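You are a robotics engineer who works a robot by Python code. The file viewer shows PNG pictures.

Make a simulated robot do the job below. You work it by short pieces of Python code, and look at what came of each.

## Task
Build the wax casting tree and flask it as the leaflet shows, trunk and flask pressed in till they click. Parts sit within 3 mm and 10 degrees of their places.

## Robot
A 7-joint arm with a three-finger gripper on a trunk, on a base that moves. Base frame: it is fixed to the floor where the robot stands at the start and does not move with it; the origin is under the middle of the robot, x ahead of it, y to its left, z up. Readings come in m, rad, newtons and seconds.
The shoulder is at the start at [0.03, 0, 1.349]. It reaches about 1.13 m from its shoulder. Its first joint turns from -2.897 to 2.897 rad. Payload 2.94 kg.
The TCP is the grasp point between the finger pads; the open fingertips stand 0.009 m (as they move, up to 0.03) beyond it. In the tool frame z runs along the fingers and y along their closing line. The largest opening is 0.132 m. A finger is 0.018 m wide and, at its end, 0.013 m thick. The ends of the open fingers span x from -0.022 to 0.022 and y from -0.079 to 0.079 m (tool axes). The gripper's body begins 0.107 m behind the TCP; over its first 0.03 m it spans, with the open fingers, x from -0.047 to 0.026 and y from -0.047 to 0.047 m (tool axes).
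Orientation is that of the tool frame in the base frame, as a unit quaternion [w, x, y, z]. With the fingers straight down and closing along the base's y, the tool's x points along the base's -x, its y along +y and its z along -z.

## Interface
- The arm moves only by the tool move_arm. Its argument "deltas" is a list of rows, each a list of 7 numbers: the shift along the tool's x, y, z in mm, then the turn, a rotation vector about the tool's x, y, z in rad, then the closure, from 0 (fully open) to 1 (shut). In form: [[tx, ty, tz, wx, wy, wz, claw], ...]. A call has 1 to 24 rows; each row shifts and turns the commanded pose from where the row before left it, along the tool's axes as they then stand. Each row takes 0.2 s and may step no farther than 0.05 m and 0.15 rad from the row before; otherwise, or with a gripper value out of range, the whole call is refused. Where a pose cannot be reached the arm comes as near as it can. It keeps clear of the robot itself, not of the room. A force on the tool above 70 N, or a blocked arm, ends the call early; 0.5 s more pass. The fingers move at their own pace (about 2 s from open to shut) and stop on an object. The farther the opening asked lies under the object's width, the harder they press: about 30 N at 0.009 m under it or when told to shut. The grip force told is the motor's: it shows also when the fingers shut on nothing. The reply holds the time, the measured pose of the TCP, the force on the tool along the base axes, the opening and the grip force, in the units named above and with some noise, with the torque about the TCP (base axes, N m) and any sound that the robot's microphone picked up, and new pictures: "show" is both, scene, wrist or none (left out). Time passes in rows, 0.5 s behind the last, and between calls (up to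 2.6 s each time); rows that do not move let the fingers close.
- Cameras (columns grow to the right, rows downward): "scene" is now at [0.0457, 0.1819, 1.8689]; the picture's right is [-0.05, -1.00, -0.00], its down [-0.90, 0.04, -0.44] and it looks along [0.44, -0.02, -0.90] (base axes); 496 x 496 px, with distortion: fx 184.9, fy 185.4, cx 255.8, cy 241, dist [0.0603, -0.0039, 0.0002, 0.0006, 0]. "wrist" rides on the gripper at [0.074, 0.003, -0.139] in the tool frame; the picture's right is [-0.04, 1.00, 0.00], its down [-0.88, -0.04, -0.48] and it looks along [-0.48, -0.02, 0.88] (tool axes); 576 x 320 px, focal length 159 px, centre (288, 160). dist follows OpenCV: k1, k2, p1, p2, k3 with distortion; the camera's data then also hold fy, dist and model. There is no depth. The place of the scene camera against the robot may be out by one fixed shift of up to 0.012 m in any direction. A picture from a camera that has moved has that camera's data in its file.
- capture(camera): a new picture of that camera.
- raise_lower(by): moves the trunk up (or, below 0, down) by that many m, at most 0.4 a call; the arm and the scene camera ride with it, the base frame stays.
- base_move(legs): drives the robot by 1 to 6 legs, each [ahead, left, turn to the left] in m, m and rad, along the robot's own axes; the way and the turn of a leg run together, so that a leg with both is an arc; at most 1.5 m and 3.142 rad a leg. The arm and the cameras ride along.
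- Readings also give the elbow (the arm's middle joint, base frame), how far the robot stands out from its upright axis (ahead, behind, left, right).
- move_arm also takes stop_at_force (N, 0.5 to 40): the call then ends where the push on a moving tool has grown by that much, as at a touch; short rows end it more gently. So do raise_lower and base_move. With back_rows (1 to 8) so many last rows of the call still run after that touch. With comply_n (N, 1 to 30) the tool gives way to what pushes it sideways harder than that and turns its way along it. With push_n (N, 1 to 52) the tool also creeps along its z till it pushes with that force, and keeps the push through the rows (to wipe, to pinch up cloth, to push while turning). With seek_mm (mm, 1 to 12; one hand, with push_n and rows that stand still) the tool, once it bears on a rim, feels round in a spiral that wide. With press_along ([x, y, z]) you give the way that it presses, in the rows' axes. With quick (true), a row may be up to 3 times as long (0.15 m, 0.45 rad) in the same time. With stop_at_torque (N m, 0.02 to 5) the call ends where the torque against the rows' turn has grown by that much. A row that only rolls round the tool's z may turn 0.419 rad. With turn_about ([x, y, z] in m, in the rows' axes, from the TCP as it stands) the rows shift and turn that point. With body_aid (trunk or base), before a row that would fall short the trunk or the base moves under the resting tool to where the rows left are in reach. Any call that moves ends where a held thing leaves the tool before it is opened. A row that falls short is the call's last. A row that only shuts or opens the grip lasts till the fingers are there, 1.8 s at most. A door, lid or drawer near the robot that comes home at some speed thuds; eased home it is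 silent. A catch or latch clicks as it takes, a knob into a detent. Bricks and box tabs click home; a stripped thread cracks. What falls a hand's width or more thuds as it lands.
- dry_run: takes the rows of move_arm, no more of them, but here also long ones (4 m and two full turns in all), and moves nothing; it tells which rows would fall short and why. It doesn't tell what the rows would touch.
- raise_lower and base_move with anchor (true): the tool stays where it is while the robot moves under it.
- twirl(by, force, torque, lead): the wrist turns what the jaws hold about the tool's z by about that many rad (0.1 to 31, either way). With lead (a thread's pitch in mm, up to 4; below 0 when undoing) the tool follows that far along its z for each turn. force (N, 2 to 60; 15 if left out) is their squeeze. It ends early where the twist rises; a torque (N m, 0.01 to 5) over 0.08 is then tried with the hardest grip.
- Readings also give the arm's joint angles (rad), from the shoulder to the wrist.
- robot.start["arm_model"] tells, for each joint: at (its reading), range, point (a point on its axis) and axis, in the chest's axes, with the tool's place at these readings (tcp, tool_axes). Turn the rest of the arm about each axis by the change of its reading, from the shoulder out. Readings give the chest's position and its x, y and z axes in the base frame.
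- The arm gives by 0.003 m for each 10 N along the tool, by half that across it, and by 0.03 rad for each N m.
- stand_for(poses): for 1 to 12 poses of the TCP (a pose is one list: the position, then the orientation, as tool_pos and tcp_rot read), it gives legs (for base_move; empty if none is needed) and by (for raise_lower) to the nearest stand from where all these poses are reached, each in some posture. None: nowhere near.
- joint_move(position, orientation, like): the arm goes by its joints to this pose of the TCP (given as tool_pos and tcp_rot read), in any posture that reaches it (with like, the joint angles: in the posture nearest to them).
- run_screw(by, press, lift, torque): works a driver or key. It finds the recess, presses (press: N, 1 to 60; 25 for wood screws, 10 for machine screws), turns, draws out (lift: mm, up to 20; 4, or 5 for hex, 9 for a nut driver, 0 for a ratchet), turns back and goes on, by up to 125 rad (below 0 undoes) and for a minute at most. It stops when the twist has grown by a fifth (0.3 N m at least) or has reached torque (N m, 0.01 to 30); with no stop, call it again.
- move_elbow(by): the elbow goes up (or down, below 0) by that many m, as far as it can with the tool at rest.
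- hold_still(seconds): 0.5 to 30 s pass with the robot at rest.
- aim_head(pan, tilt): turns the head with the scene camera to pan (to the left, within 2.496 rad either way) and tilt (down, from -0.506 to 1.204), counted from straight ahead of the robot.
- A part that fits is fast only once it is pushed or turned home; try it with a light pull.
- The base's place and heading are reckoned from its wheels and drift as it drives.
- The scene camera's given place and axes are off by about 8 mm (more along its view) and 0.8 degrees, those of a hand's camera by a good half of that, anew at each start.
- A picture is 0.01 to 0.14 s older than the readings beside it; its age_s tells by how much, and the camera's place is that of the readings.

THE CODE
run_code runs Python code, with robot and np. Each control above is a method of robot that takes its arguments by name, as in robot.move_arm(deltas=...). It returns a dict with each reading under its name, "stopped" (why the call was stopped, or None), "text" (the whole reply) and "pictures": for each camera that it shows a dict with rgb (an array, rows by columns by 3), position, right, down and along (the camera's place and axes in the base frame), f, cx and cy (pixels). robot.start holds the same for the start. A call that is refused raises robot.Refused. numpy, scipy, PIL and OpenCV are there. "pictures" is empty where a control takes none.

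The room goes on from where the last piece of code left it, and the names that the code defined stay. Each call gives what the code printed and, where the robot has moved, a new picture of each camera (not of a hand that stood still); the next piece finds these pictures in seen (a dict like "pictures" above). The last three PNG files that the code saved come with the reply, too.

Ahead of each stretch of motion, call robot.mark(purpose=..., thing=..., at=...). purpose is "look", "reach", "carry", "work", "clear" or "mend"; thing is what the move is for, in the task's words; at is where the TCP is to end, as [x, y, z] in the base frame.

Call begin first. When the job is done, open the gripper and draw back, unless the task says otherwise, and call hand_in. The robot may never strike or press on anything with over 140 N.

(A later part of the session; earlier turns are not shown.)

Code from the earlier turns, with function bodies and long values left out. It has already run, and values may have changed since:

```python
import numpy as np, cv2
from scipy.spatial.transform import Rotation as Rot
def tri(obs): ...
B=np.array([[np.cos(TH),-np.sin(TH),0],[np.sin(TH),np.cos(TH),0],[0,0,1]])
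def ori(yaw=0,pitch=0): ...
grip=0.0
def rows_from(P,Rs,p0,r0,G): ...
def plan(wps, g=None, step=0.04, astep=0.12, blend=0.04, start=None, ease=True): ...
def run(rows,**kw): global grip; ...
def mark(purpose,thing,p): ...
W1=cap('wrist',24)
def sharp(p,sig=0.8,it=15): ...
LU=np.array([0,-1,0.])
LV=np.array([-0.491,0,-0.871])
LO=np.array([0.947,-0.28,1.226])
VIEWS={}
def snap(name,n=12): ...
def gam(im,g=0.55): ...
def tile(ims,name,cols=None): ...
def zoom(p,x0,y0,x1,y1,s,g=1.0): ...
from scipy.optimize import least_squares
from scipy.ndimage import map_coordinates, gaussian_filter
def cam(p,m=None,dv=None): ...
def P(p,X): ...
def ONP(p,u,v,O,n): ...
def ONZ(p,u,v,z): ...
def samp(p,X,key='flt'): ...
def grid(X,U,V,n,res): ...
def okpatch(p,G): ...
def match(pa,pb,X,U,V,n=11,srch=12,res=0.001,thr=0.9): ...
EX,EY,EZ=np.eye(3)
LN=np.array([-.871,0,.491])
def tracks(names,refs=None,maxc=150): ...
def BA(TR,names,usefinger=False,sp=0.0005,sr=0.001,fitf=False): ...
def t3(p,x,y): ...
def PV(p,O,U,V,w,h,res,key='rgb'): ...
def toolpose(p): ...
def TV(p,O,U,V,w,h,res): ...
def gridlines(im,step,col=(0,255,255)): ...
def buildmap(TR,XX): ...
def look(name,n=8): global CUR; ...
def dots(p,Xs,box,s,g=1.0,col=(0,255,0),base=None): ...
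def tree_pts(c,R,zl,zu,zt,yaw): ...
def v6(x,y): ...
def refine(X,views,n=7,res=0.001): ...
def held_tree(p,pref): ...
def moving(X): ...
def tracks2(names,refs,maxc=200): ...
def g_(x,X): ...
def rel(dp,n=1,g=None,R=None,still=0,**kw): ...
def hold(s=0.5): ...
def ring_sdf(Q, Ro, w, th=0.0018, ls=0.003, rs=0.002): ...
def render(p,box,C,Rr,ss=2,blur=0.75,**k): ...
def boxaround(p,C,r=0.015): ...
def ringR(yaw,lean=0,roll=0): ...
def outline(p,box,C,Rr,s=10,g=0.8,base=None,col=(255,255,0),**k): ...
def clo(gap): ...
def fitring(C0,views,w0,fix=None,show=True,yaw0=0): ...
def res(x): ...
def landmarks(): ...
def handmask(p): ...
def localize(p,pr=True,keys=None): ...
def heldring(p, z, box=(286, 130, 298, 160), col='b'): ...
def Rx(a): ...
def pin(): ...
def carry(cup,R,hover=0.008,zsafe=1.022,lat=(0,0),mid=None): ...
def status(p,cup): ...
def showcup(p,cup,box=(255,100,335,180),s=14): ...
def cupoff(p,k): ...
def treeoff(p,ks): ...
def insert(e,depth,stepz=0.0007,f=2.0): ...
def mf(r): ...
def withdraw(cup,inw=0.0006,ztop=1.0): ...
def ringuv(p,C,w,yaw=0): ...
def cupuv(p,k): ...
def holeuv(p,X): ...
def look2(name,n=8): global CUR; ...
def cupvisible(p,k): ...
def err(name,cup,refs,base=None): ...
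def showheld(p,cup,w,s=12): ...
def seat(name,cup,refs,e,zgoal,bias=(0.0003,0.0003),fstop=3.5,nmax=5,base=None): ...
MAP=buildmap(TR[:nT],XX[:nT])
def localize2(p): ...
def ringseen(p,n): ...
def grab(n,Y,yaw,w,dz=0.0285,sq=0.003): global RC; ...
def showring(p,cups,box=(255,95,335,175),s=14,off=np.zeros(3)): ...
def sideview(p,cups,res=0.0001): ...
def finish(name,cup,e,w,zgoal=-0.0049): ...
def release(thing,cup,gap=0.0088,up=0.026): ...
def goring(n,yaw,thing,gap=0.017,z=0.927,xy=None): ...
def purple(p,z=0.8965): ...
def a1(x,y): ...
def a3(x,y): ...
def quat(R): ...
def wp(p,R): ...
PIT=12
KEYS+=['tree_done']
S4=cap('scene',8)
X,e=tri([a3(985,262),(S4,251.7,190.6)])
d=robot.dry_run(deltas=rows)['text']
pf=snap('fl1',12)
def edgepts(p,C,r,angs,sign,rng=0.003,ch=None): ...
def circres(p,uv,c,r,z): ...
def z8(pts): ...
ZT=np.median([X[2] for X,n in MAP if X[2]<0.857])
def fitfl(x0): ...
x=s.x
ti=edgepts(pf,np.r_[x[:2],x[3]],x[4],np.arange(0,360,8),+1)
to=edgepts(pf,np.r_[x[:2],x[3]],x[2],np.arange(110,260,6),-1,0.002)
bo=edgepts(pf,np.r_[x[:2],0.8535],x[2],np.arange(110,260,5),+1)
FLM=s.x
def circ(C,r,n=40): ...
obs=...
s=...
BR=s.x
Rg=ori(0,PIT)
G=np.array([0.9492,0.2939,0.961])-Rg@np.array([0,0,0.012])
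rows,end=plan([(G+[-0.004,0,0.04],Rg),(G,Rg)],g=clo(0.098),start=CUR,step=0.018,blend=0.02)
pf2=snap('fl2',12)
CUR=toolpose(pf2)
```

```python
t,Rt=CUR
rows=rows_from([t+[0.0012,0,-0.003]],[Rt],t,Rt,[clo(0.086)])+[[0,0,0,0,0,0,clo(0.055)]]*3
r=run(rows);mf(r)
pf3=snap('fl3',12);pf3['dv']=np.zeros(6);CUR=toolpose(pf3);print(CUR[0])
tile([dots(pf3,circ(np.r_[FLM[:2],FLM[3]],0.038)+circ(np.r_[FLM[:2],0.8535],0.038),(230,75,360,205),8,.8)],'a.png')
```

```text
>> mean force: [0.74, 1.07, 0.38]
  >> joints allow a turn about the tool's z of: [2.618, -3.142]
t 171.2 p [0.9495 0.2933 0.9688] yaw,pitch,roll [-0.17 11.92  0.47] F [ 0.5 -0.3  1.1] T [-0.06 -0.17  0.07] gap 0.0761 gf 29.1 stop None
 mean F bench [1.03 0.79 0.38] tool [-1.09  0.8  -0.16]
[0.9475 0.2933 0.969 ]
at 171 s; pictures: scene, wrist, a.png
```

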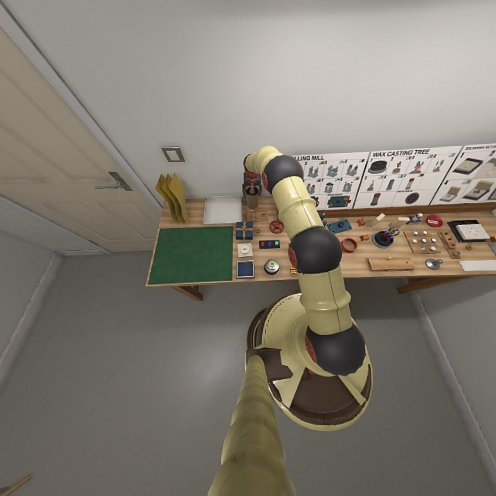

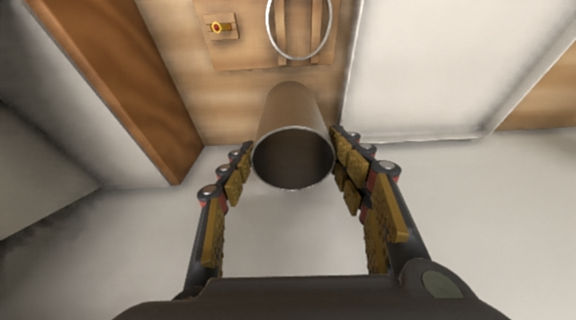

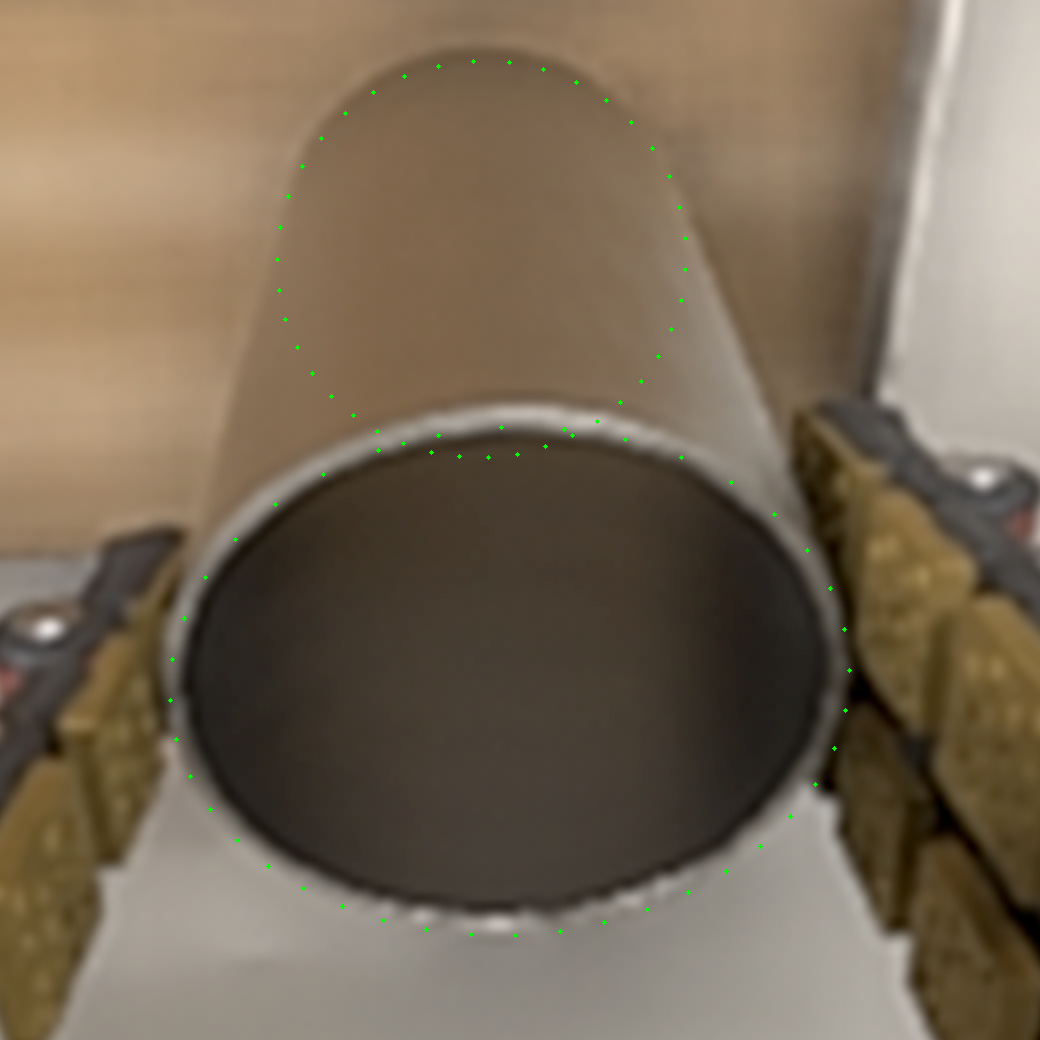

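```python
RO=0.0381
def flaskframe(x): # tool frame: top centre, axis pointing down
    R=Rot.from_euler('xy',x[3:5]).as_matrix();return x[:3],R
def edge3(p,C,U,V,r,angs,sign,rng):
    out=[];mk=handmask(p)
    for a in np.radians(angs):
        rr=np.linspace(r-rng,r+rng,61);d=np.cos(a)*U+np.sin(a)*V;tv=-np.sin(a)*U+np.cos(a)*V
        G=C+rr[:,None,None]*d+np.array([-.001,0,.001])[None,:,None]*tv;uv=P(p,G[[30],1])
        if (uv<1).any() or (uv>[574,318]).any() or mk[uv[:,1].round().astype(int),uv[:,0].round().astype(int)].any(): continue
        s_=gaussian_filter(samp(p,G).mean(1),(2,0));g=np.gradient(s_,axis=0);g=g.mean(1)*sign if sign else np.linalg.norm(g,axis=1);k=g.argmax()
        if 3<k<57: out.append(P(p,G[k,1])[0])
    return np.array(out)
def cres(p,uv,C,n,r): return np.array([np.linalg.norm(ONP(p,u,v,C,n)-C)-r for u,v in uv])
def fitflask(p,x0,ontable=False,rng=0.004,bsign=0):
    t,Rt=toolpose(p);x=np.array(x0)
    for rep in range(2):
        c,R=flaskframe(x);C=t+Rt@c;A=Rt@R
        ti=edge3(p,C,A[:,0],A[:,1],x[6],np.arange(0,360,6),+1,rng);to=edge3(p,C,A[:,0],A[:,1],RO,np.arange(-50,51,5),-1,rng if rep==0 else 0.002)
        bo=edge3(p,C+A[:,2]*x[5],A[:,0],A[:,1],RO,np.arange(-66,67,4),bsign,rng if rep==0 else 0.002)
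        def res(y):
            c,R=flaskframe(y);C=t+Rt@c;n=Rt@R[:,2]
            pr=np.r_[n[:2]*0.2,((C+n*y[5])[2]-0.853)] if ontable else (y[5:7]-x0[5:7])*20
            return np.r_[cres(p,ti,C,n,y[6]),cres(p,to,C,n,RO),cres(p,bo,C+n*y[5],n,RO),pr]
        s=least_squares(res,x,x_scale=0.001,loss='soft_l1',f_scale=0.0003);x=s.x
    c,R=flaskframe(x);C=t+Rt@c;n=Rt@R[:,2]
    print(' flask in tool',x,'res %.2f'%(np.median(np.abs(s.fun))*1000),'top',C,'bottom',C+n*x[5],'axis',n);return x
t,Rt=CUR
FX=fitflask(pf3,np.r_[Rt.T@(np.array([0.948,0.2937,0.976])-t),0,np.radians(-12),0.123,0.036]*[1,1,1,1,-1,1,1],True,bsign=1)
def showflask(p,x,box=(230,75,360,205),s=8,base=True):
    t,Rt=toolpose(p);c,R=flaskframe(x);C=t+Rt@c;A=Rt@R;an=np.linspace(0,6.283,40,endpoint=False)
    im=dots(p,[C+A[:,2]*h+RO*(np.cos(a)*A[:,0]+np.sin(a)*A[:,1]) for a in an for h in (0,x[5])],box,s,.7)
    if base: im=dots(p,circ(np.r_[BR[:2],BR[3]],BR[2]),box,s,col=(255,255,0),base=im)
    return im
tile([showflask(pf3,FX,base=False)],'a.png')
```

```text
flask in tool [-0.0026  0.0003 -0.0068  0.0063  0.2053  0.1232  0.0359] res 0.13 top [0.9487 0.2936 0.9762] bottom [0.9488 0.2938 0.853 ] axis [ 0.0009  0.0012 -1.    ]
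at 171 s; pictures: a.png
```

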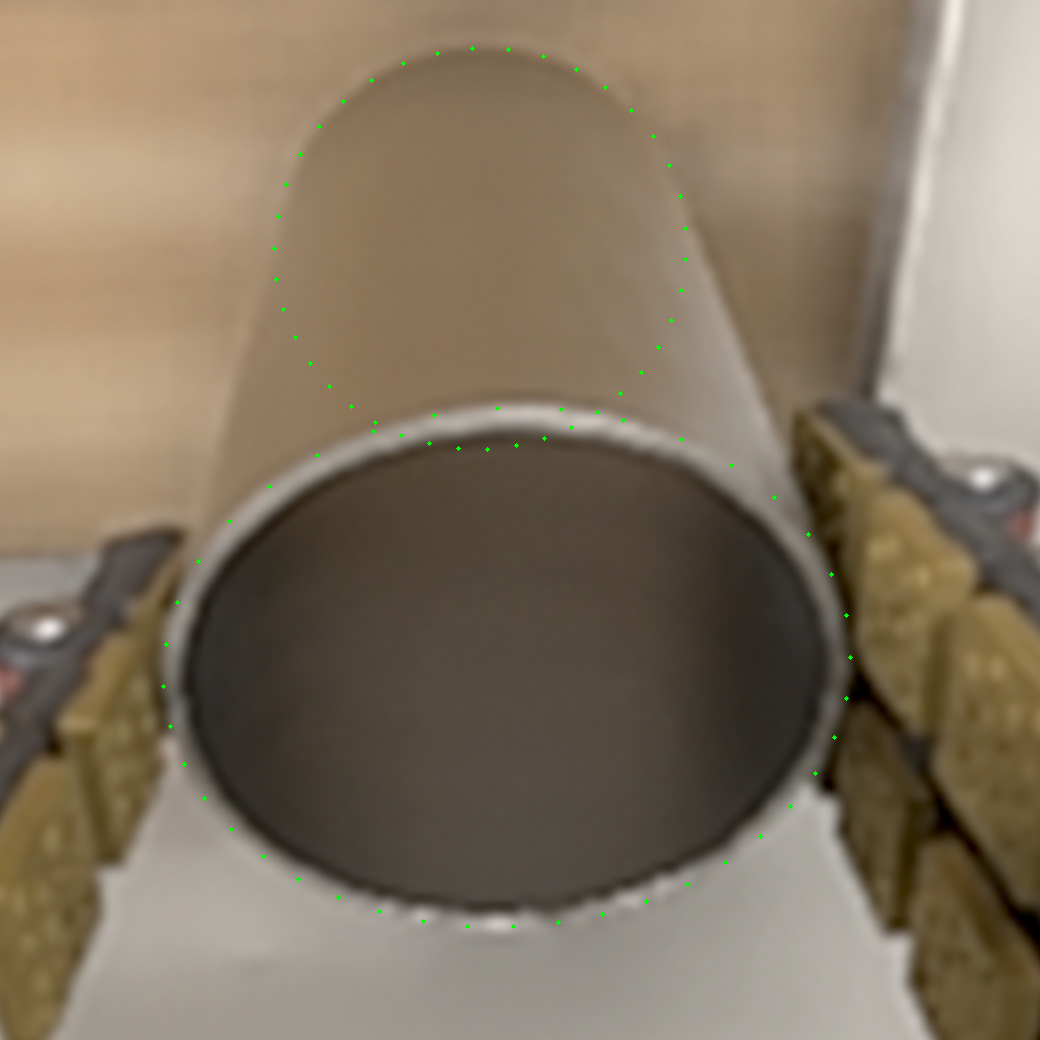

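```python
t,Rt=CUR
def Rz(a): return Rot.from_euler('z',a,degrees=True).as_matrix()
def flbot(x): c,R=flaskframe(x);return c+R[:,2]*x[5]
R=Rz(-30)@Rt;tg=np.r_[BR[:2],1.016]-R@flbot(FX)
mark('carry','flask',np.r_[tg[:2],0.99])
r1=rows_from([t+[0,0,z] for z in (0.004,0.014)],[Rt]*2,t,Rt,[grip]*2)
r2,end=plan([(t+[-0.008,0,0.12],Rt),((0.75,0.265,1.165),Rt),(np.r_[tg[:2],1.168],R),(tg,R)],start=(t+[0,0,0.014],Rt),step=0.048,blend=0.07)
rows=r1+r2;print(len(rows))
d=robot.dry_run(deltas=rows_from([t+[-0.008,0,0.12],np.array((0.75,0.265,1.165)),np.r_[tg[:2],1.168],tg,np.r_[tg[:2],0.98]],[Rt,Rt,R,R,R],t,Rt,[grip]*5))['text'];print(d)
if 'every row' in d:
    # first stretch ends short of the tree, with a picture on the way in
    mid=np.r_[tg[:2]+[0.008,0.06],1.162]
    r2,end=plan([(t+[-0.008,0,0.12],Rt),((0.75,0.265,1.165),Rt),(mid,R)],start=(t+[0,0,0.014],Rt),step=0.048,blend=0.07);rows=r1+r2;print(len(rows))
    run(rows)
    p=snap('fl4',12);p['dv']=np.zeros(6);CUR=toolpose(p)
    FX=fitflask(p,FX)
    tile([showflask(p,FX,box=(200,60,360,205),s=7)],'a.png')
```

```text
26
every row is in reach
24
  >> joints allow a turn about the tool's z of: [3.316, -2.618]
t 176.9 p [ 0.6586 -0.3989  1.1622] yaw,pitch,roll [-29.8   12.15   0.82] F [-0.   0.5 -4.6] T [ 0.    0.   -0.01] gap 0.0761 gf 29.3 stop None
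 flask in tool [-0.0024 -0.     -0.0075  0.0079  0.2062  0.1232  0.0359] res 0.26 top [ 0.6594 -0.4003  1.1708] bottom [ 0.6603 -0.3995  1.0476] axis [ 0.0077  0.0066 -0.9999]
at 177 s; pictures: scene, wrist, a.png
```

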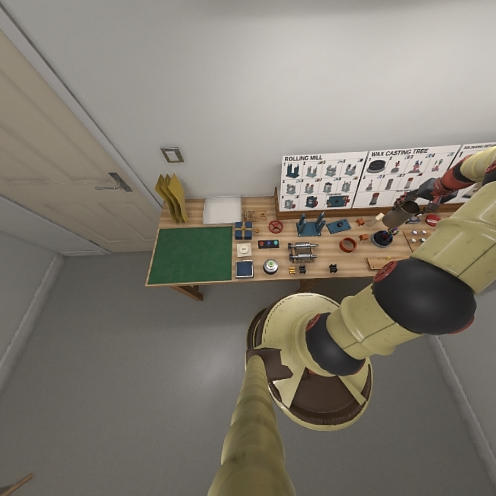

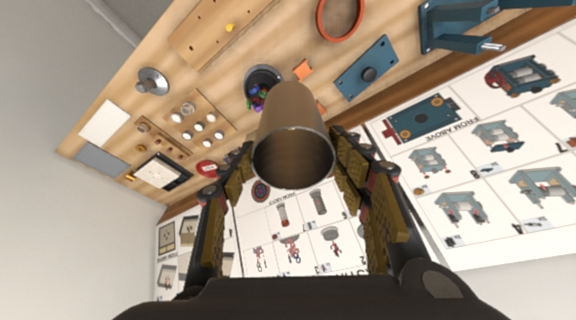

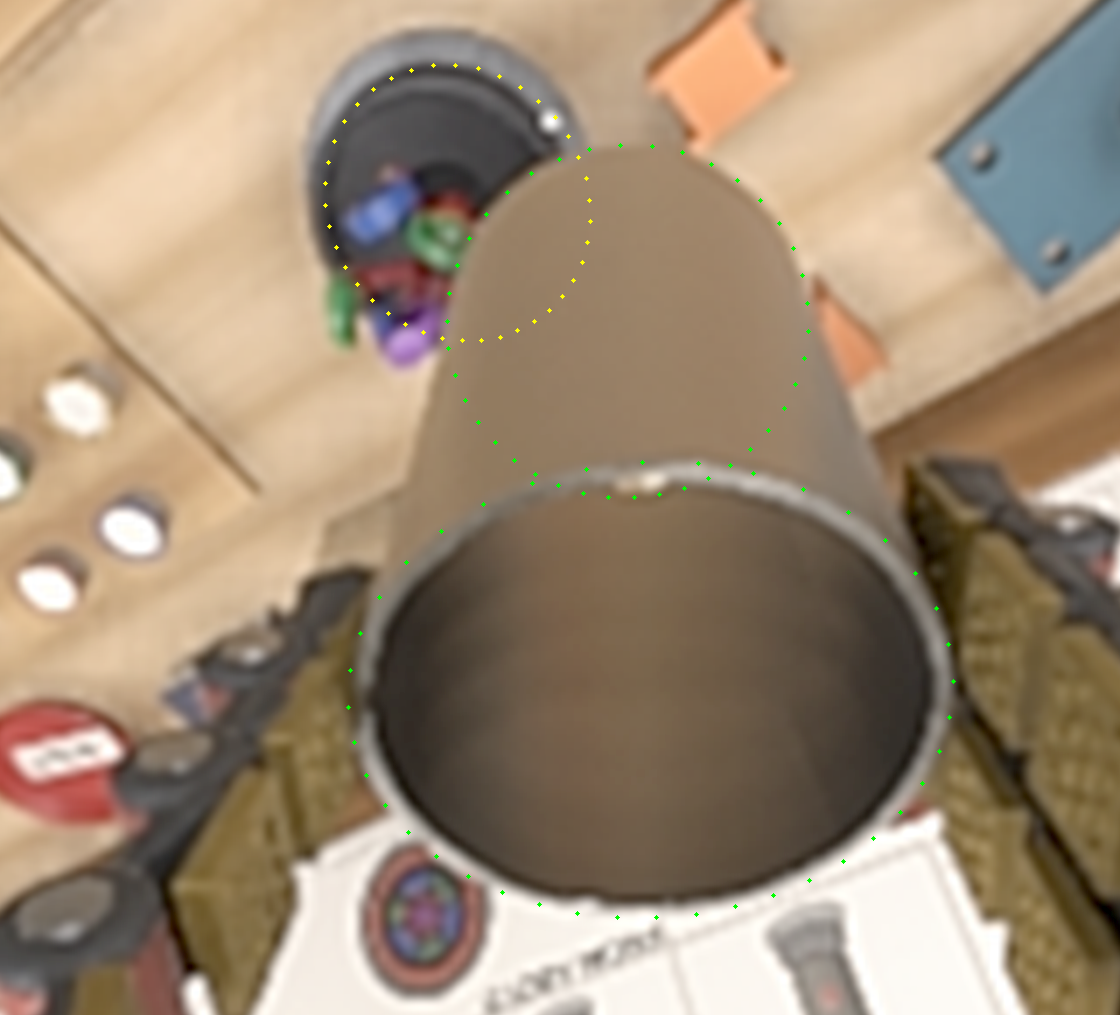

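```python
_hm=handmask;HOLDMASK=np.int32([(268,90),(280,78),(300,78),(316,92),(338,150),(335,190),(250,190),(248,150)])
def handmask(p):
    m=_hm(p)
    if p.get('hold') is not None: cv2.fillPoly(m,[p['hold']],1)
    return m
_snap=snap
def snap(name,n=12):
    p=_snap(name,n);p['hold']=HOLDMASK;return p
p['hold']=HOLDMASK;p.pop('mask',None)
FX=np.array([-0.0025,0.0002,-0.007,0.007,0.2058,0.1232,0.0359])
SPL=np.array([0.006,0.006,0.001]);SRL=np.array([0.0015,0.0015,0.01])
localize(p);localize(p);CUR=localize2(p)
DV0=p['dv']*[1,1,0,0,0,1];SPL=np.array([0.002,0.002,0.001]);SRL=np.array([0.0012,0.0012,0.003]);KEYS+=['fl4']
def flstate():
    t,Rt=CUR;c,R=flaskframe(FX);n=Rt@R[:,2];b=t+Rt@flbot(FX)
    print(' flask bottom - base (mm)',np.round((b-np.r_[BR[:2],BR[3]])*1000,1),'tilt deg',np.round(np.degrees(n[:2]),2));return b,n
def upright():
    b,n=flstate();return Rot.from_rotvec(np.cross(n,-EZ)).as_matrix()@CUR[1]
R=upright();tg=np.r_[BR[:2],1.002]-R@flbot(FX)
rows,end=plan([(tg+[0,0,0.035],R),(tg,R)],start=CUR,step=0.02,blend=0.025);run(rows)
p=look2('fl5');flstate();fitflask(p,FX)
tile([showflask(p,FX,box=(230,55,360,185))],'a.png')
```

```text
loc n 75 med px 0.13 dv [ 0.5  7.4 -1.4 -3.4  0.8  1. ] -> TCP [ 0.6593 -0.3924  1.1616] [-29.78  12.07   0.83]
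 loc n 75 med px 0.14 dv [ 0.6  7.4 -1.4 -3.4  0.8  1.1] -> TCP [ 0.6593 -0.3924  1.1616] [-29.78  12.07   0.83]
 loc2 {'B1': [0.0, -0.2], 'B2': [0.2, -0.1], 'G1': [0.1, -0.1], 'TH': [0.1, -0.2]} dv [ 0.6  7.6 -1.5 -3.7  0.6  0.8] -> TCP [ 0.6593 -0.3922  1.1615] [-29.79  12.09   0.82]
 flask bottom - base (mm) [  8.1  63.  159.2] tilt deg [0.46 0.2 ]
  >> joints allow a turn about the tool's z of: [3.316, -2.443]
t 178.7 p [ 0.6517 -0.4579  1.1199] yaw,pitch,roll [-29.97  12.09   0.25] F [ 0.7 -0.8 -3.9] T [-0.    0.03 -0.01] gap 0.0761 gf 29.1 stop None
 loc n 98 med px 0.10 dv [ 0.7  5.4 -1.7 -0.7  1.9  1.3] -> TCP [ 0.6519 -0.4527  1.1196] [-29.86  12.06   0.24]
 loc2 {'G1': [0.1, -0.1], 'TH': [0.1, -0.3]} dv [ 0.8  5.4 -1.7 -0.6  2.   1.3] -> TCP [ 0.6519 -0.4527  1.1197] [-29.86  12.05   0.24]
 flask bottom - base (mm) [  0.    1.6 117.4] tilt deg [ 0.14 -0.27]
 flask in tool [-0.0029  0.0009 -0.007   0.0069  0.2058  0.1232  0.0359] res 0.00 top [ 0.6535 -0.4526  1.1271] bottom [ 0.6538 -0.4532  1.0039] axis [ 0.0025 -0.0047 -1.    ]
at 179 s; pictures: scene, wrist, a.png
```

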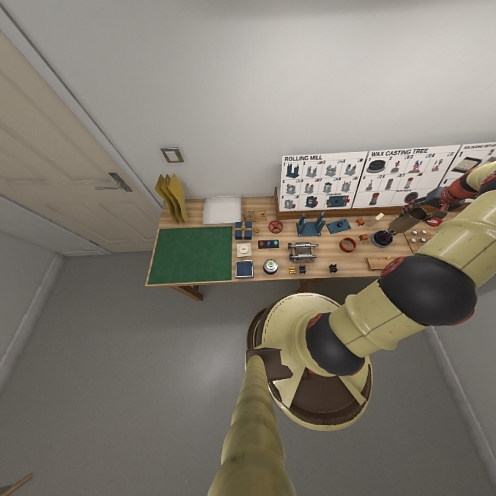

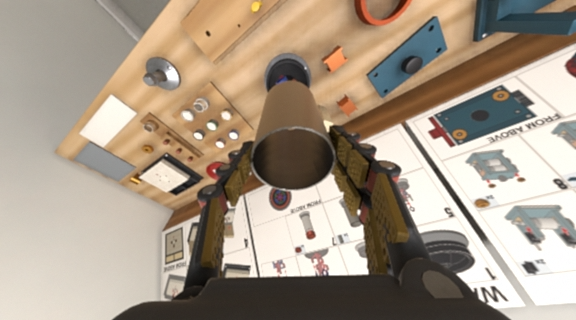

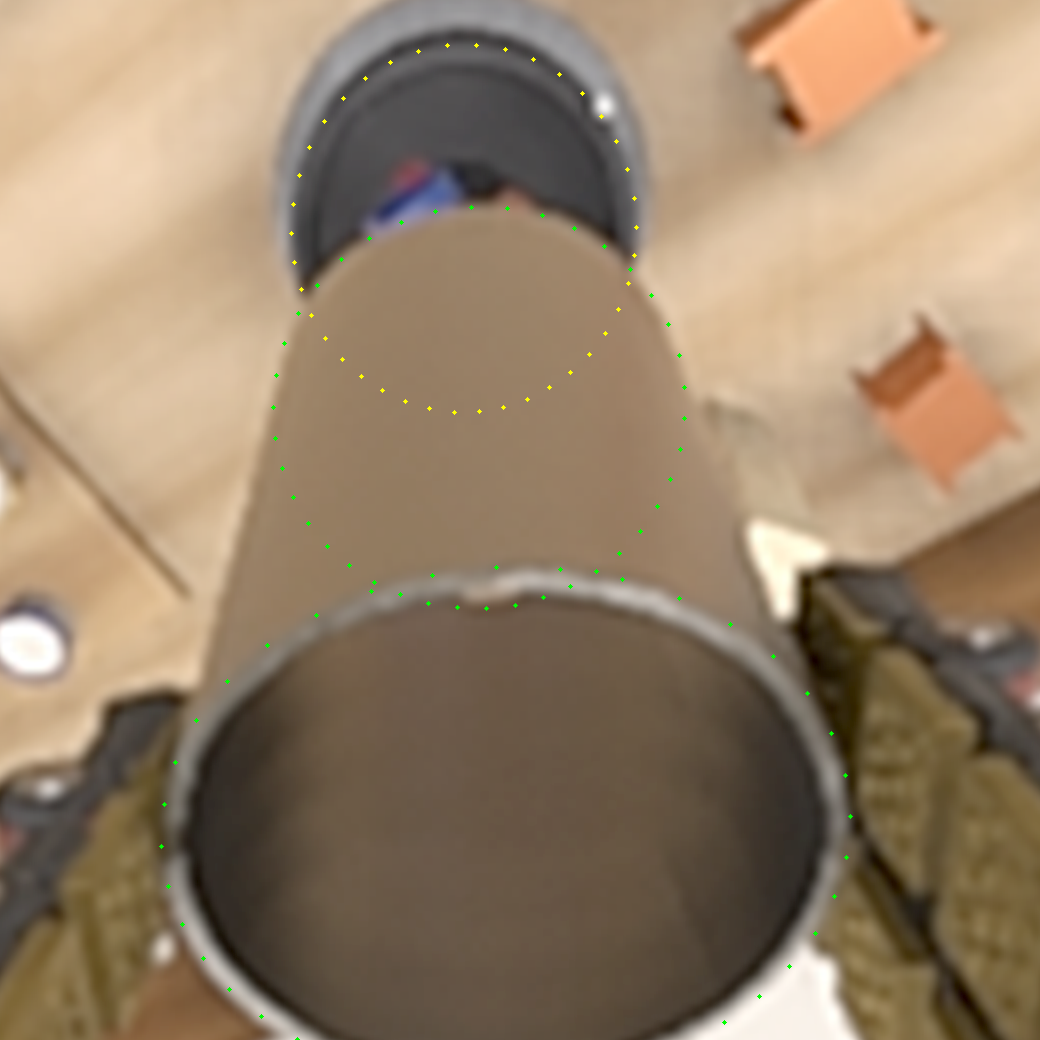

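```python
DV0=np.array([0.0007,0.0062,0,0,0,0.001]);KEYS+=['fl5']
R=upright();tg=np.r_[BR[:2]+[0,0.0004],BR[3]+0.006]-R@flbot(FX)
rows,end=plan([(np.r_[tg[:2],CUR[0][2]-0.014],R),(tg,R)],start=CUR,step=0.013,blend=0.005);run(rows)
p=look2('fl6');b,n=flstate()
tile([showflask(p,FX,box=(245,65,335,135),s=14)],'a.png')
```

```text
flask bottom - base (mm) [  0.    1.6 117.4] tilt deg [ 0.14 -0.27]
  >> joints allow a turn about the tool's z of: [3.316, -2.443]
t 181.8 p [ 0.6524 -0.459   1.0087] yaw,pitch,roll [-29.69  11.54  -0.07] F [ 0.8 -0.1 -5. ] T [0.06 0.02 0.06] gap 0.0761 gf 30.1 stop None
 loc n 67 med px 0.08 dv [ 0.4  6.1 -1.9 -0.3  0.5  0.8] -> TCP [ 0.6545 -0.4534  1.0082] [-29.81  11.59   0.05]
 loc2 {'G1': [0.2, -0.2], 'TH': [-0.1, -0.0]} dv [ 0.5  6.2 -1.9 -0.3  0.5  0.8] -> TCP [ 0.6545 -0.4534  1.0082] [-29.81  11.59   0.05]
 flask bottom - base (mm) [1.6 1.1 5.9] tilt deg [-0.35 -0.2 ]
at 182 s; pictures: scene, wrist, a.png
```

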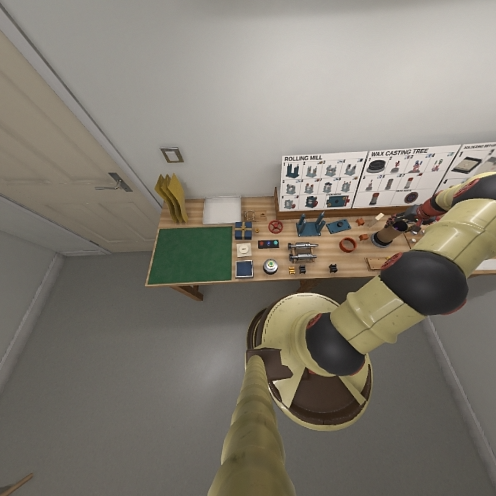

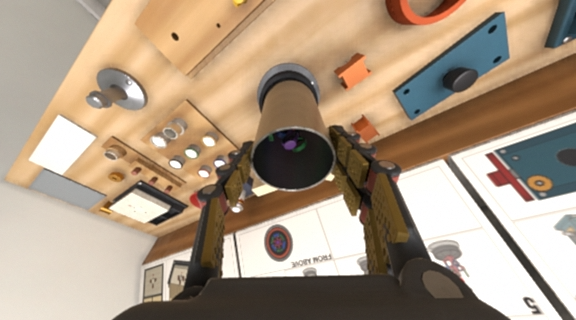

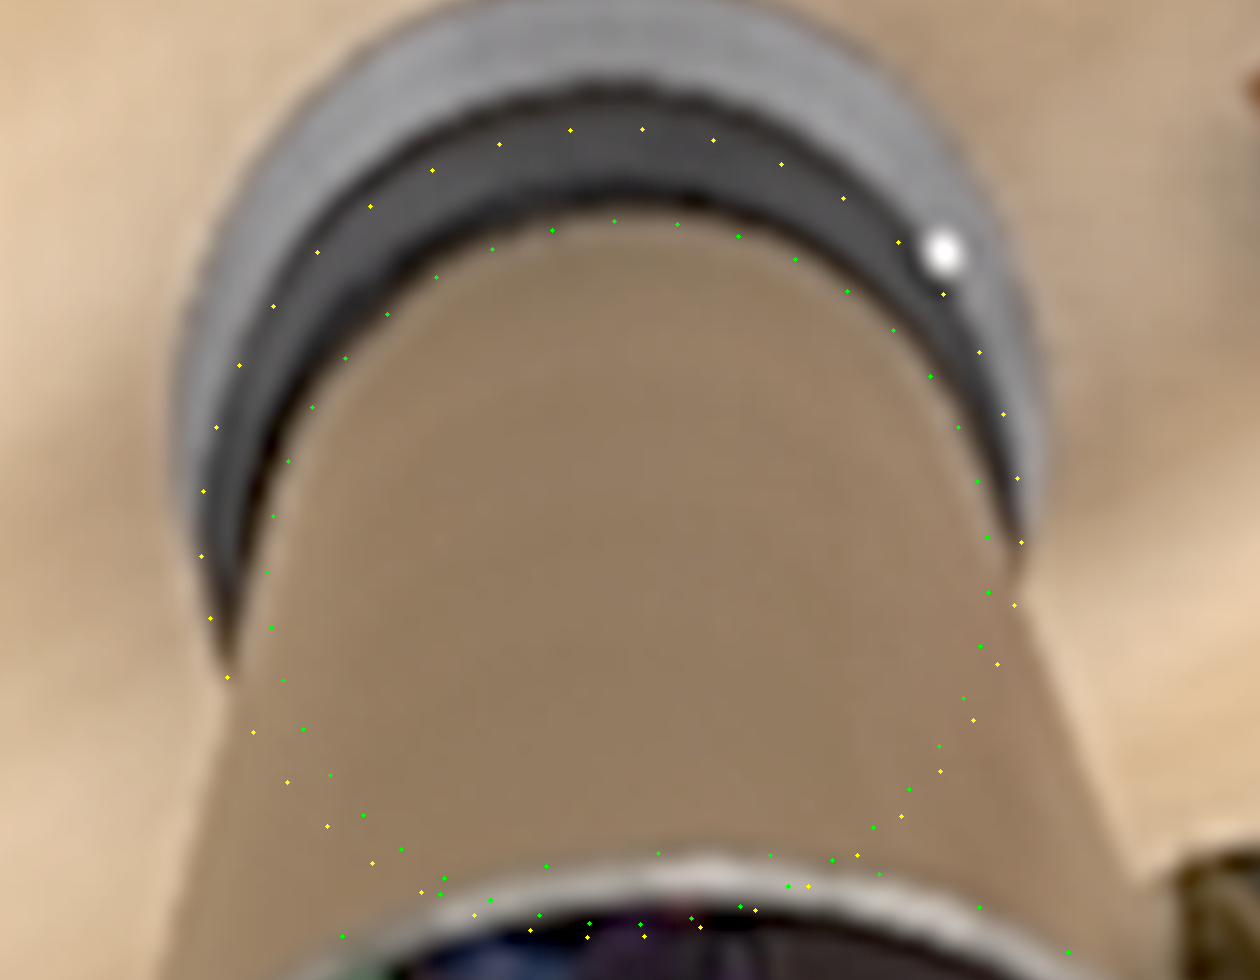

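```python
KEYS+=['fl6'];FX[4]+=0.005
b,n=flstate();t,Rt=CUR
R=Rot.from_rotvec(0.6*np.cross(n,-EZ)).as_matrix()@Rt
xy=b[:2]+0.85*(BR[:2]-b[:2])
mark('work','flask',t+[0,0,-0.02])
zs=b[2]-np.r_[0.001,0.003,np.arange(0.0045,0.0225,0.0015)]
rows=rows_from([np.r_[xy,z]-R@flbot(FX) for z in zs],[R]*len(zs),t,Rt,[grip]*len(zs))+[[0,0,0,0,0,0,grip]]*3
r=run(rows,stop_at_force=10)
if 'mean force' in r: mf(r)
p=look2('fl7');b,n=flstate()
tile([showflask(p,FX,box=(230,65,360,195),s=8)],'a.png')
```

```text
flask bottom - base (mm) [1.1 1.4 5.9] tilt deg [-0.6  -0.06]
  >> joints allow a turn about the tool's z of: [3.491, -2.443]
  >> heard: snap
  >> stopped in row 14: the force on the tool changed by as much as was asked; the commanded pose now lies on the row's line, as far along as the tool got
t 185.1 p [ 0.6521 -0.4617  0.9947] yaw,pitch,roll [-29.86  11.37   0.51] F [-1.   0.8 -3.3] T [-0.1   0.14  0.12] gap 0.0761 gf 30.1 stop stopped in row 14: the force on the tool changed by as much as was asked; the commanded pose now lies on the row's line, as far along as the tool got
 loc n 67 med px 0.06 dv [-0.1  7.1 -1.4  0.8 -1.2 -1.4] -> TCP [ 0.652  -0.4549  0.9932] [-29.79  11.49   0.46]
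 loc2 {'G1': [0.3, -0.1], 'TH': [-0.1, 0.1]} dv [-0.1  7.1 -1.4  0.7 -1.2 -1.4] -> TCP [ 0.652  -0.4548  0.9932] [-29.79  11.5    0.46]
 flask bottom - base (mm) [-1.1  0.7 -9.1] tilt deg [-0.48  0.33]
at 185 s; pictures: scene, wrist, a.png
```

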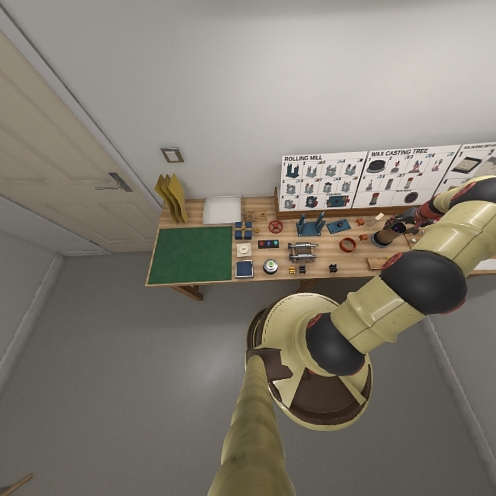

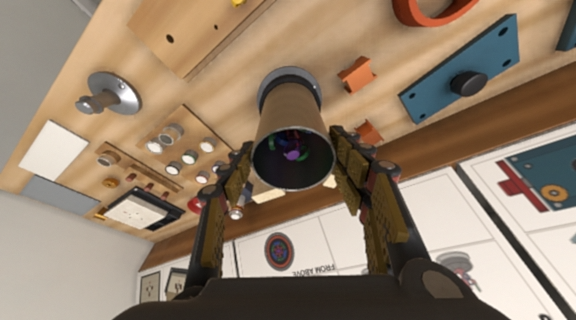

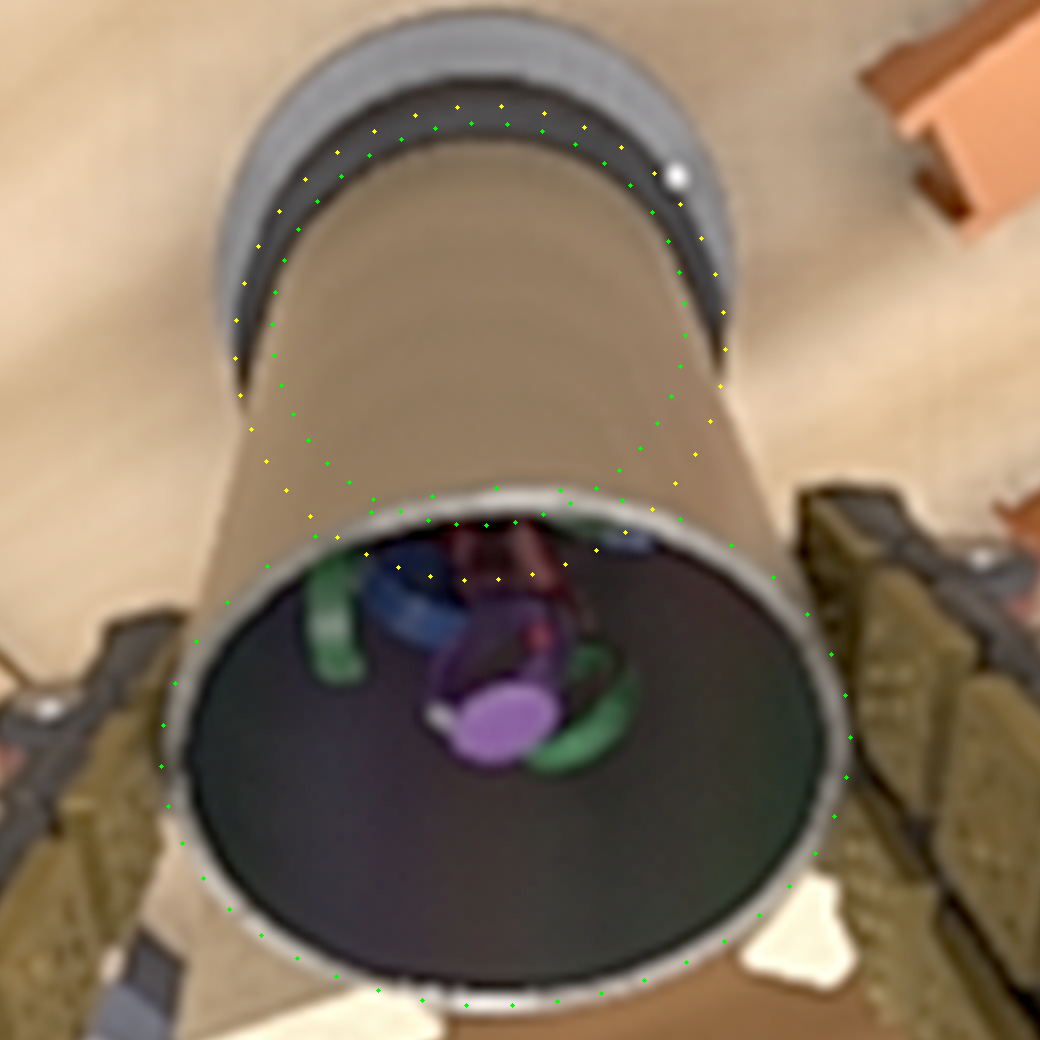

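```python
mark('work','flask',CUR[0])
r=rel([0,0,-0.0055],4,still=3);f_=mf(r)
p=look2('fl8');b,n=flstate()
```

```text
>> mean force: [-3.67, 1.96, 5.01]
  >> joints allow a turn about the tool's z of: [3.491, -2.443]
t 186.6 p [ 0.652  -0.4617  0.9947] yaw,pitch,roll [-29.87  11.48   0.52] F [-2.5  3.5  5. ] T [-0.03  0.14  0.04] gap 0.0761 gf 29.8 stop None
 mean F bench [-2.89  2.99  5.01] tool [ 2.92  1.2  -5.7 ]
 loc n 67 med px 0.06 dv [-0.2  7.  -1.5  0.9 -1.2 -1.5] -> TCP [ 0.6519 -0.4549  0.9932] [-29.79  11.61   0.47]
 loc2 {'G1': [0.3, -0.1], 'TH': [-0.1, -0.0]} dv [-0.2  7.  -1.5  0.9 -1.3 -1.5] -> TCP [ 0.6519 -0.4549  0.9932] [-29.8   11.61   0.47]
 flask bottom - base (mm) [-1.   0.5 -9.1] tilt deg [-0.37  0.29]
at 187 s; pictures: scene, wrist
```

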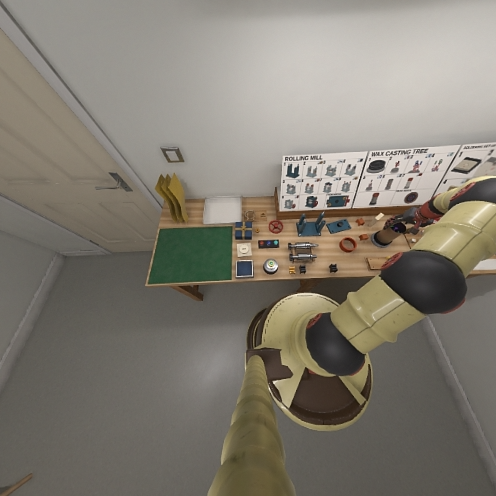

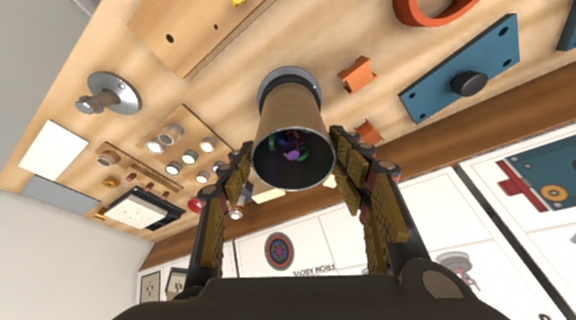

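```python
r=rel([0,0,0.0052],3,still=3);f_=mf(r)
for i in range(4):
    if f_[2]<-5.7 or 'heard' in r['text']: break
    r=rel([0,0,min(0.0012,max(0.0003,(f_[2]+6.5)/3000))],1,still=3);f_=mf(r)
p=look2('fl8');b,n=flstate()
```

```text
>> mean force: [-1.55, 0.13, -6.63]
  >> joints allow a turn about the tool's z of: [3.491, -2.443]
t 187.9 p [ 0.652  -0.4617  0.9947] yaw,pitch,roll [-29.87  11.48   0.52] F [-1.7  0.5 -8. ] T [-0.07  0.14  0.12] gap 0.0761 gf 30.2 stop None
 mean F bench [-1.44  0.6  -6.63] tool [ 2.85 -0.25  6.18]
 loc n 67 med px 0.06 dv [-0.1  7.  -1.5  0.8 -1.2 -1.5] -> TCP [ 0.6519 -0.4549  0.9933] [-29.79  11.57   0.47]
 loc2 {'G1': [0.2, -0.2], 'TH': [-0.2, -0.1]} dv [-0.1  7.  -1.5  0.8 -1.2 -1.5] -> TCP [ 0.6519 -0.4549  0.9933] [-29.8   11.57   0.47]
 flask bottom - base (mm) [-1.1  0.6 -9.1] tilt deg [-0.41  0.3 ]
at 188 s; pictures: scene, wrist
```

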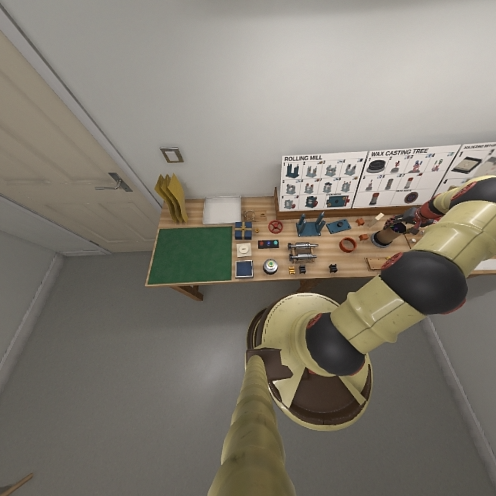

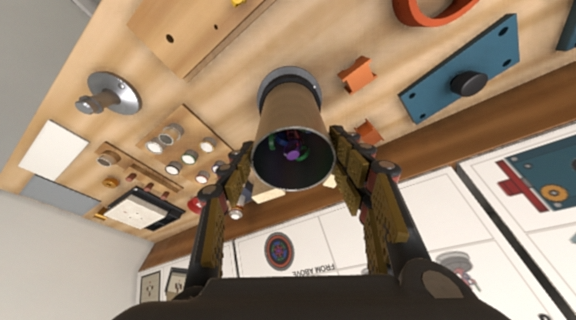

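```python
CC=np.array([0.62,-0.252,0.885])
vs=['base0','rack0','trunk0','b3_0','g3_0','g2_6','b2_6','tree_done']
def cview(p,C,res=0.00026,half=0.055):
    c=cam(p)[0];n=C-c;n/=np.linalg.norm(n);U=np.cross(n,EZ);U/=np.linalg.norm(U);V=np.cross(n,U)
    return gam(PV(sharp(p,.7,3),C-half*U-half*V,U,V,2*half,2*half,res),.6)
tile([cview(VIEWS[n],np.array([0.62,-0.252,0.87])) for n in vs],'a.png',4)
tile([gam(PV(sharp(VIEWS['p_6'],.7,3),LO-0.015*LN+LU*0.07+LV*0.19,LU,LV,0.1,0.11,0.00014),.9),gam(PV(sharp(W1,.7,3),LO-0.015*LN+LU*0.22+LV*0.1,LU,LV,0.11,0.08,0.00014),.9)],'b.png')
```

```text
at 188 s; pictures: a.png, b.png
```

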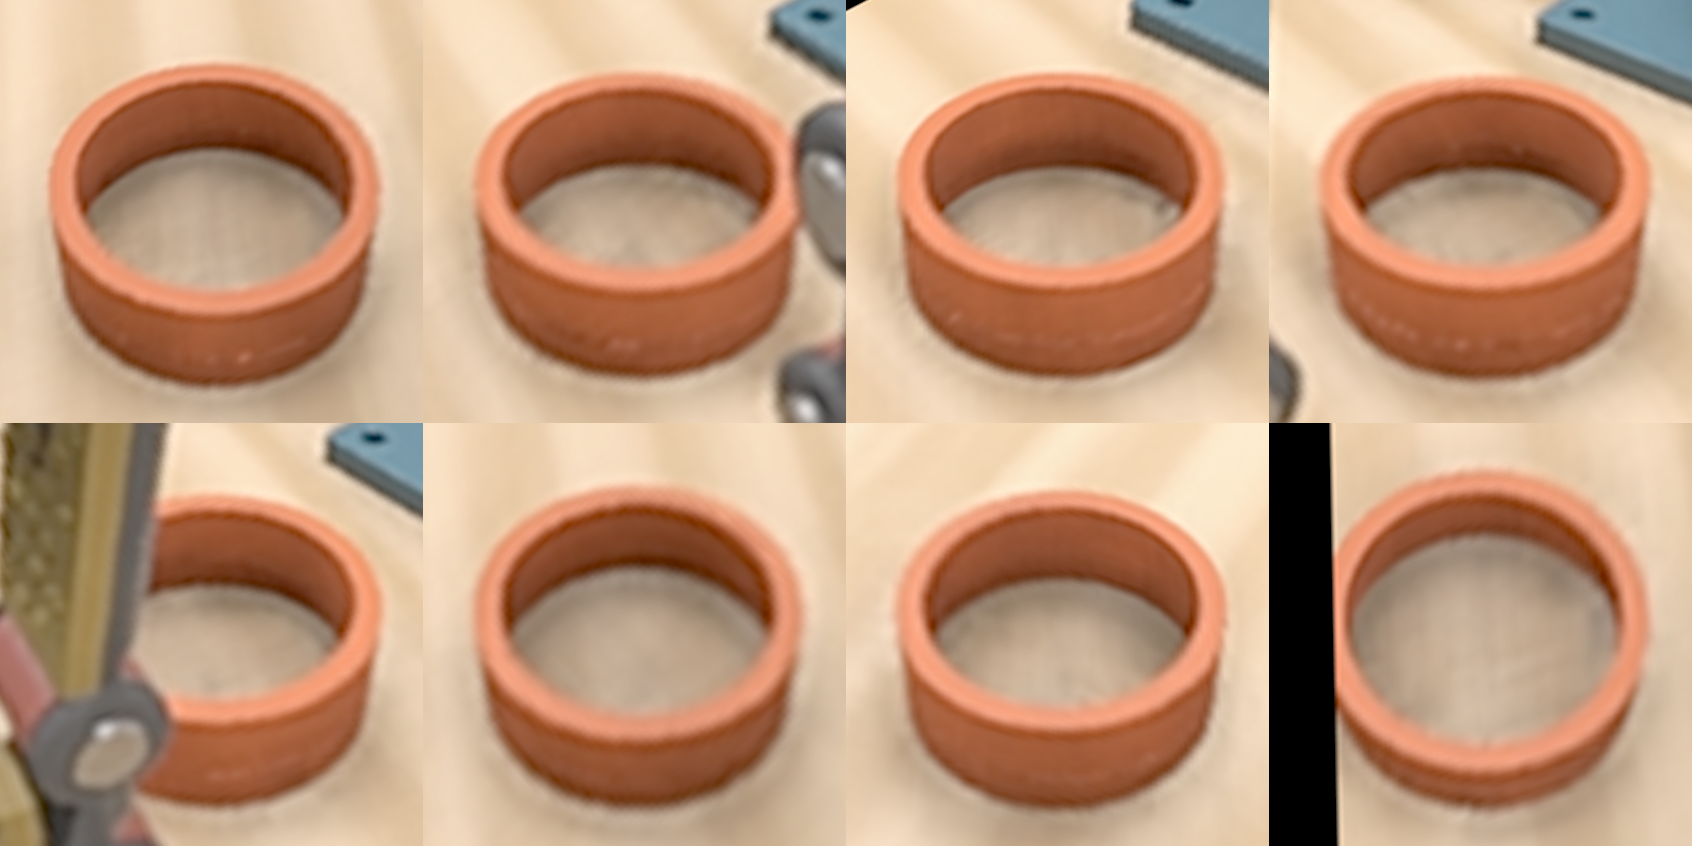

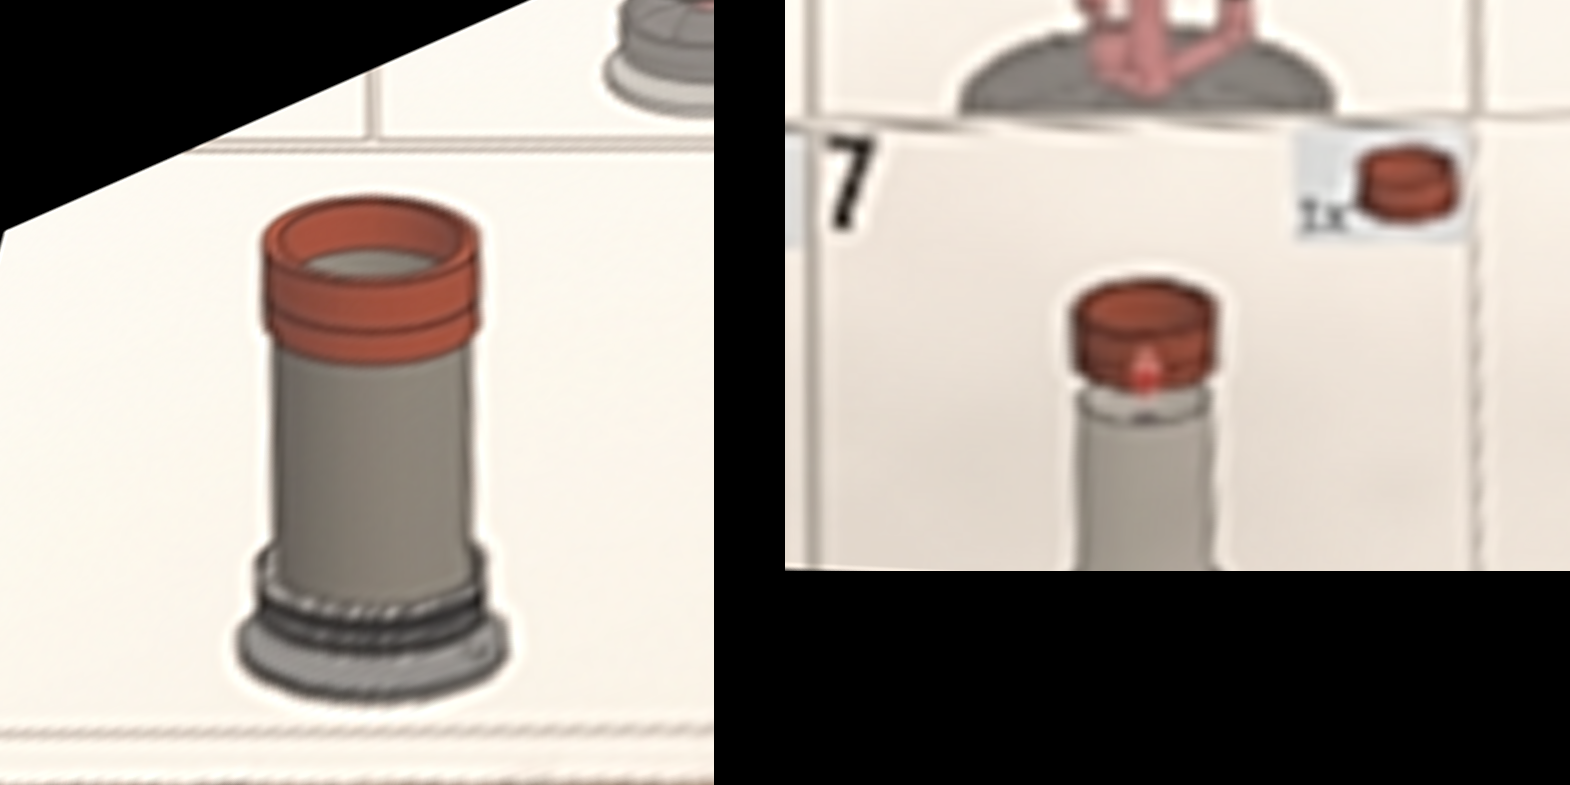

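```python
x=np.array([0.62,-0.252,0.042,0.885,0.036])
for rep in range(2):
    oo=[];ii=[];bb=[]
    for n in vs:
        p_=VIEWS[n];c=cam(p_)[0];a0=np.degrees(np.arctan2(x[1]-c[1],x[0]-c[0]))
        oo.append((p_,edgepts(p_,np.r_[x[:2],x[3]],x[2],a0+np.arange(-85,86,8),+1,0.004,ch=[0,1,1])))
        ii.append((p_,edgepts(p_,np.r_[x[:2],x[3]],x[4],a0+np.arange(-100,101,8),+1,0.003,ch=[1,0,0])))
        bb.append((p_,edgepts(p_,np.r_[x[:2],0.853],x[2],a0+180+np.arange(-60,61,8),+1,0.004,ch=[0,1,1])))
    s=least_squares(lambda y:np.concatenate([circres(p_,uv,y[:2],y[2],y[3]) for p_,uv in oo if len(uv)]+[circres(p_,uv,y[:2],y[4],y[3]) for p_,uv in ii if len(uv)]+[circres(p_,uv,y[:2],y[2],y[5]) for p_,uv in bb if len(uv)]),np.r_[x[:5],0.853],x_scale=0.001,loss='cauchy',f_scale=0.0003);x=s.x
print(x,np.median(np.abs(s.fun)));CM=x.copy()
t,Rt=CUR
mark('clear','flask',t+[0,0,0.05])
rows=rows_from([t+[0,0,-0.0015]],[Rt],t,Rt,[grip])+[[0,0,0,0,0,0,clo(0.106)]]
r2,e2=plan([(t+[0,0,0.05],Rt)],g=clo(0.106),start=(t+[0,0,-0.0015],Rt),step=0.022)
run(rows+r2)
HOLDMASK=None
p=look2('fl9',12);KEYS+=['fl9']
ZF=BR[3]-0.0091+FX[5];print(ZF)
ti=edgepts(p,np.r_[BR[:2],ZF],0.0359,np.arange(0,360,6),+1)
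s=least_squares(lambda y:circres(p,ti,y[:2],0.0359,y[2]),np.r_[BR[:2],ZF],x_scale=0.001,loss='cauchy',f_scale=0.0003);print('flask top',s.x,len(ti))
im=showring(p,['top','U0','U240'],box=(245,75,345,175),s=10)
tile([dots(p,circ(np.r_[BR[:2],ZF],RO),(245,75,345,175),10,base=im)],'a.png')
```

```text
[ 0.6208 -0.2523  0.0414  0.8839  0.0349  0.8512] 0.00023842954861688637
  >> joints allow a turn about the tool's z of: [3.316, -2.443]
t 190.4 p [ 0.6526 -0.4609  1.0443] yaw,pitch,roll [-29.9   11.93   0.69] F [ 0.  -0.2 -0.3] T [ 0.   -0.03  0.01] gap 0.1054 gf 0.1 stop None
 loc n 74 med px 0.08 dv [ 0.4  6.3 -0.4 -0.4  0.4  1.1] -> TCP [ 0.6524 -0.454   1.0445] [-29.87  11.97   0.67]
 loc2 {'G1': [0.1, -0.2], 'TH': [-0.1, -0.2]} dv [ 0.4  6.3 -0.4 -0.4  0.5  1.1] -> TCP [ 0.6524 -0.4539  1.0445] [-29.87  11.97   0.67]
1.0005708011571932
flask top [ 0.6541 -0.4555  0.9991] 60
at 190 s; pictures: scene, wrist, a.png
```

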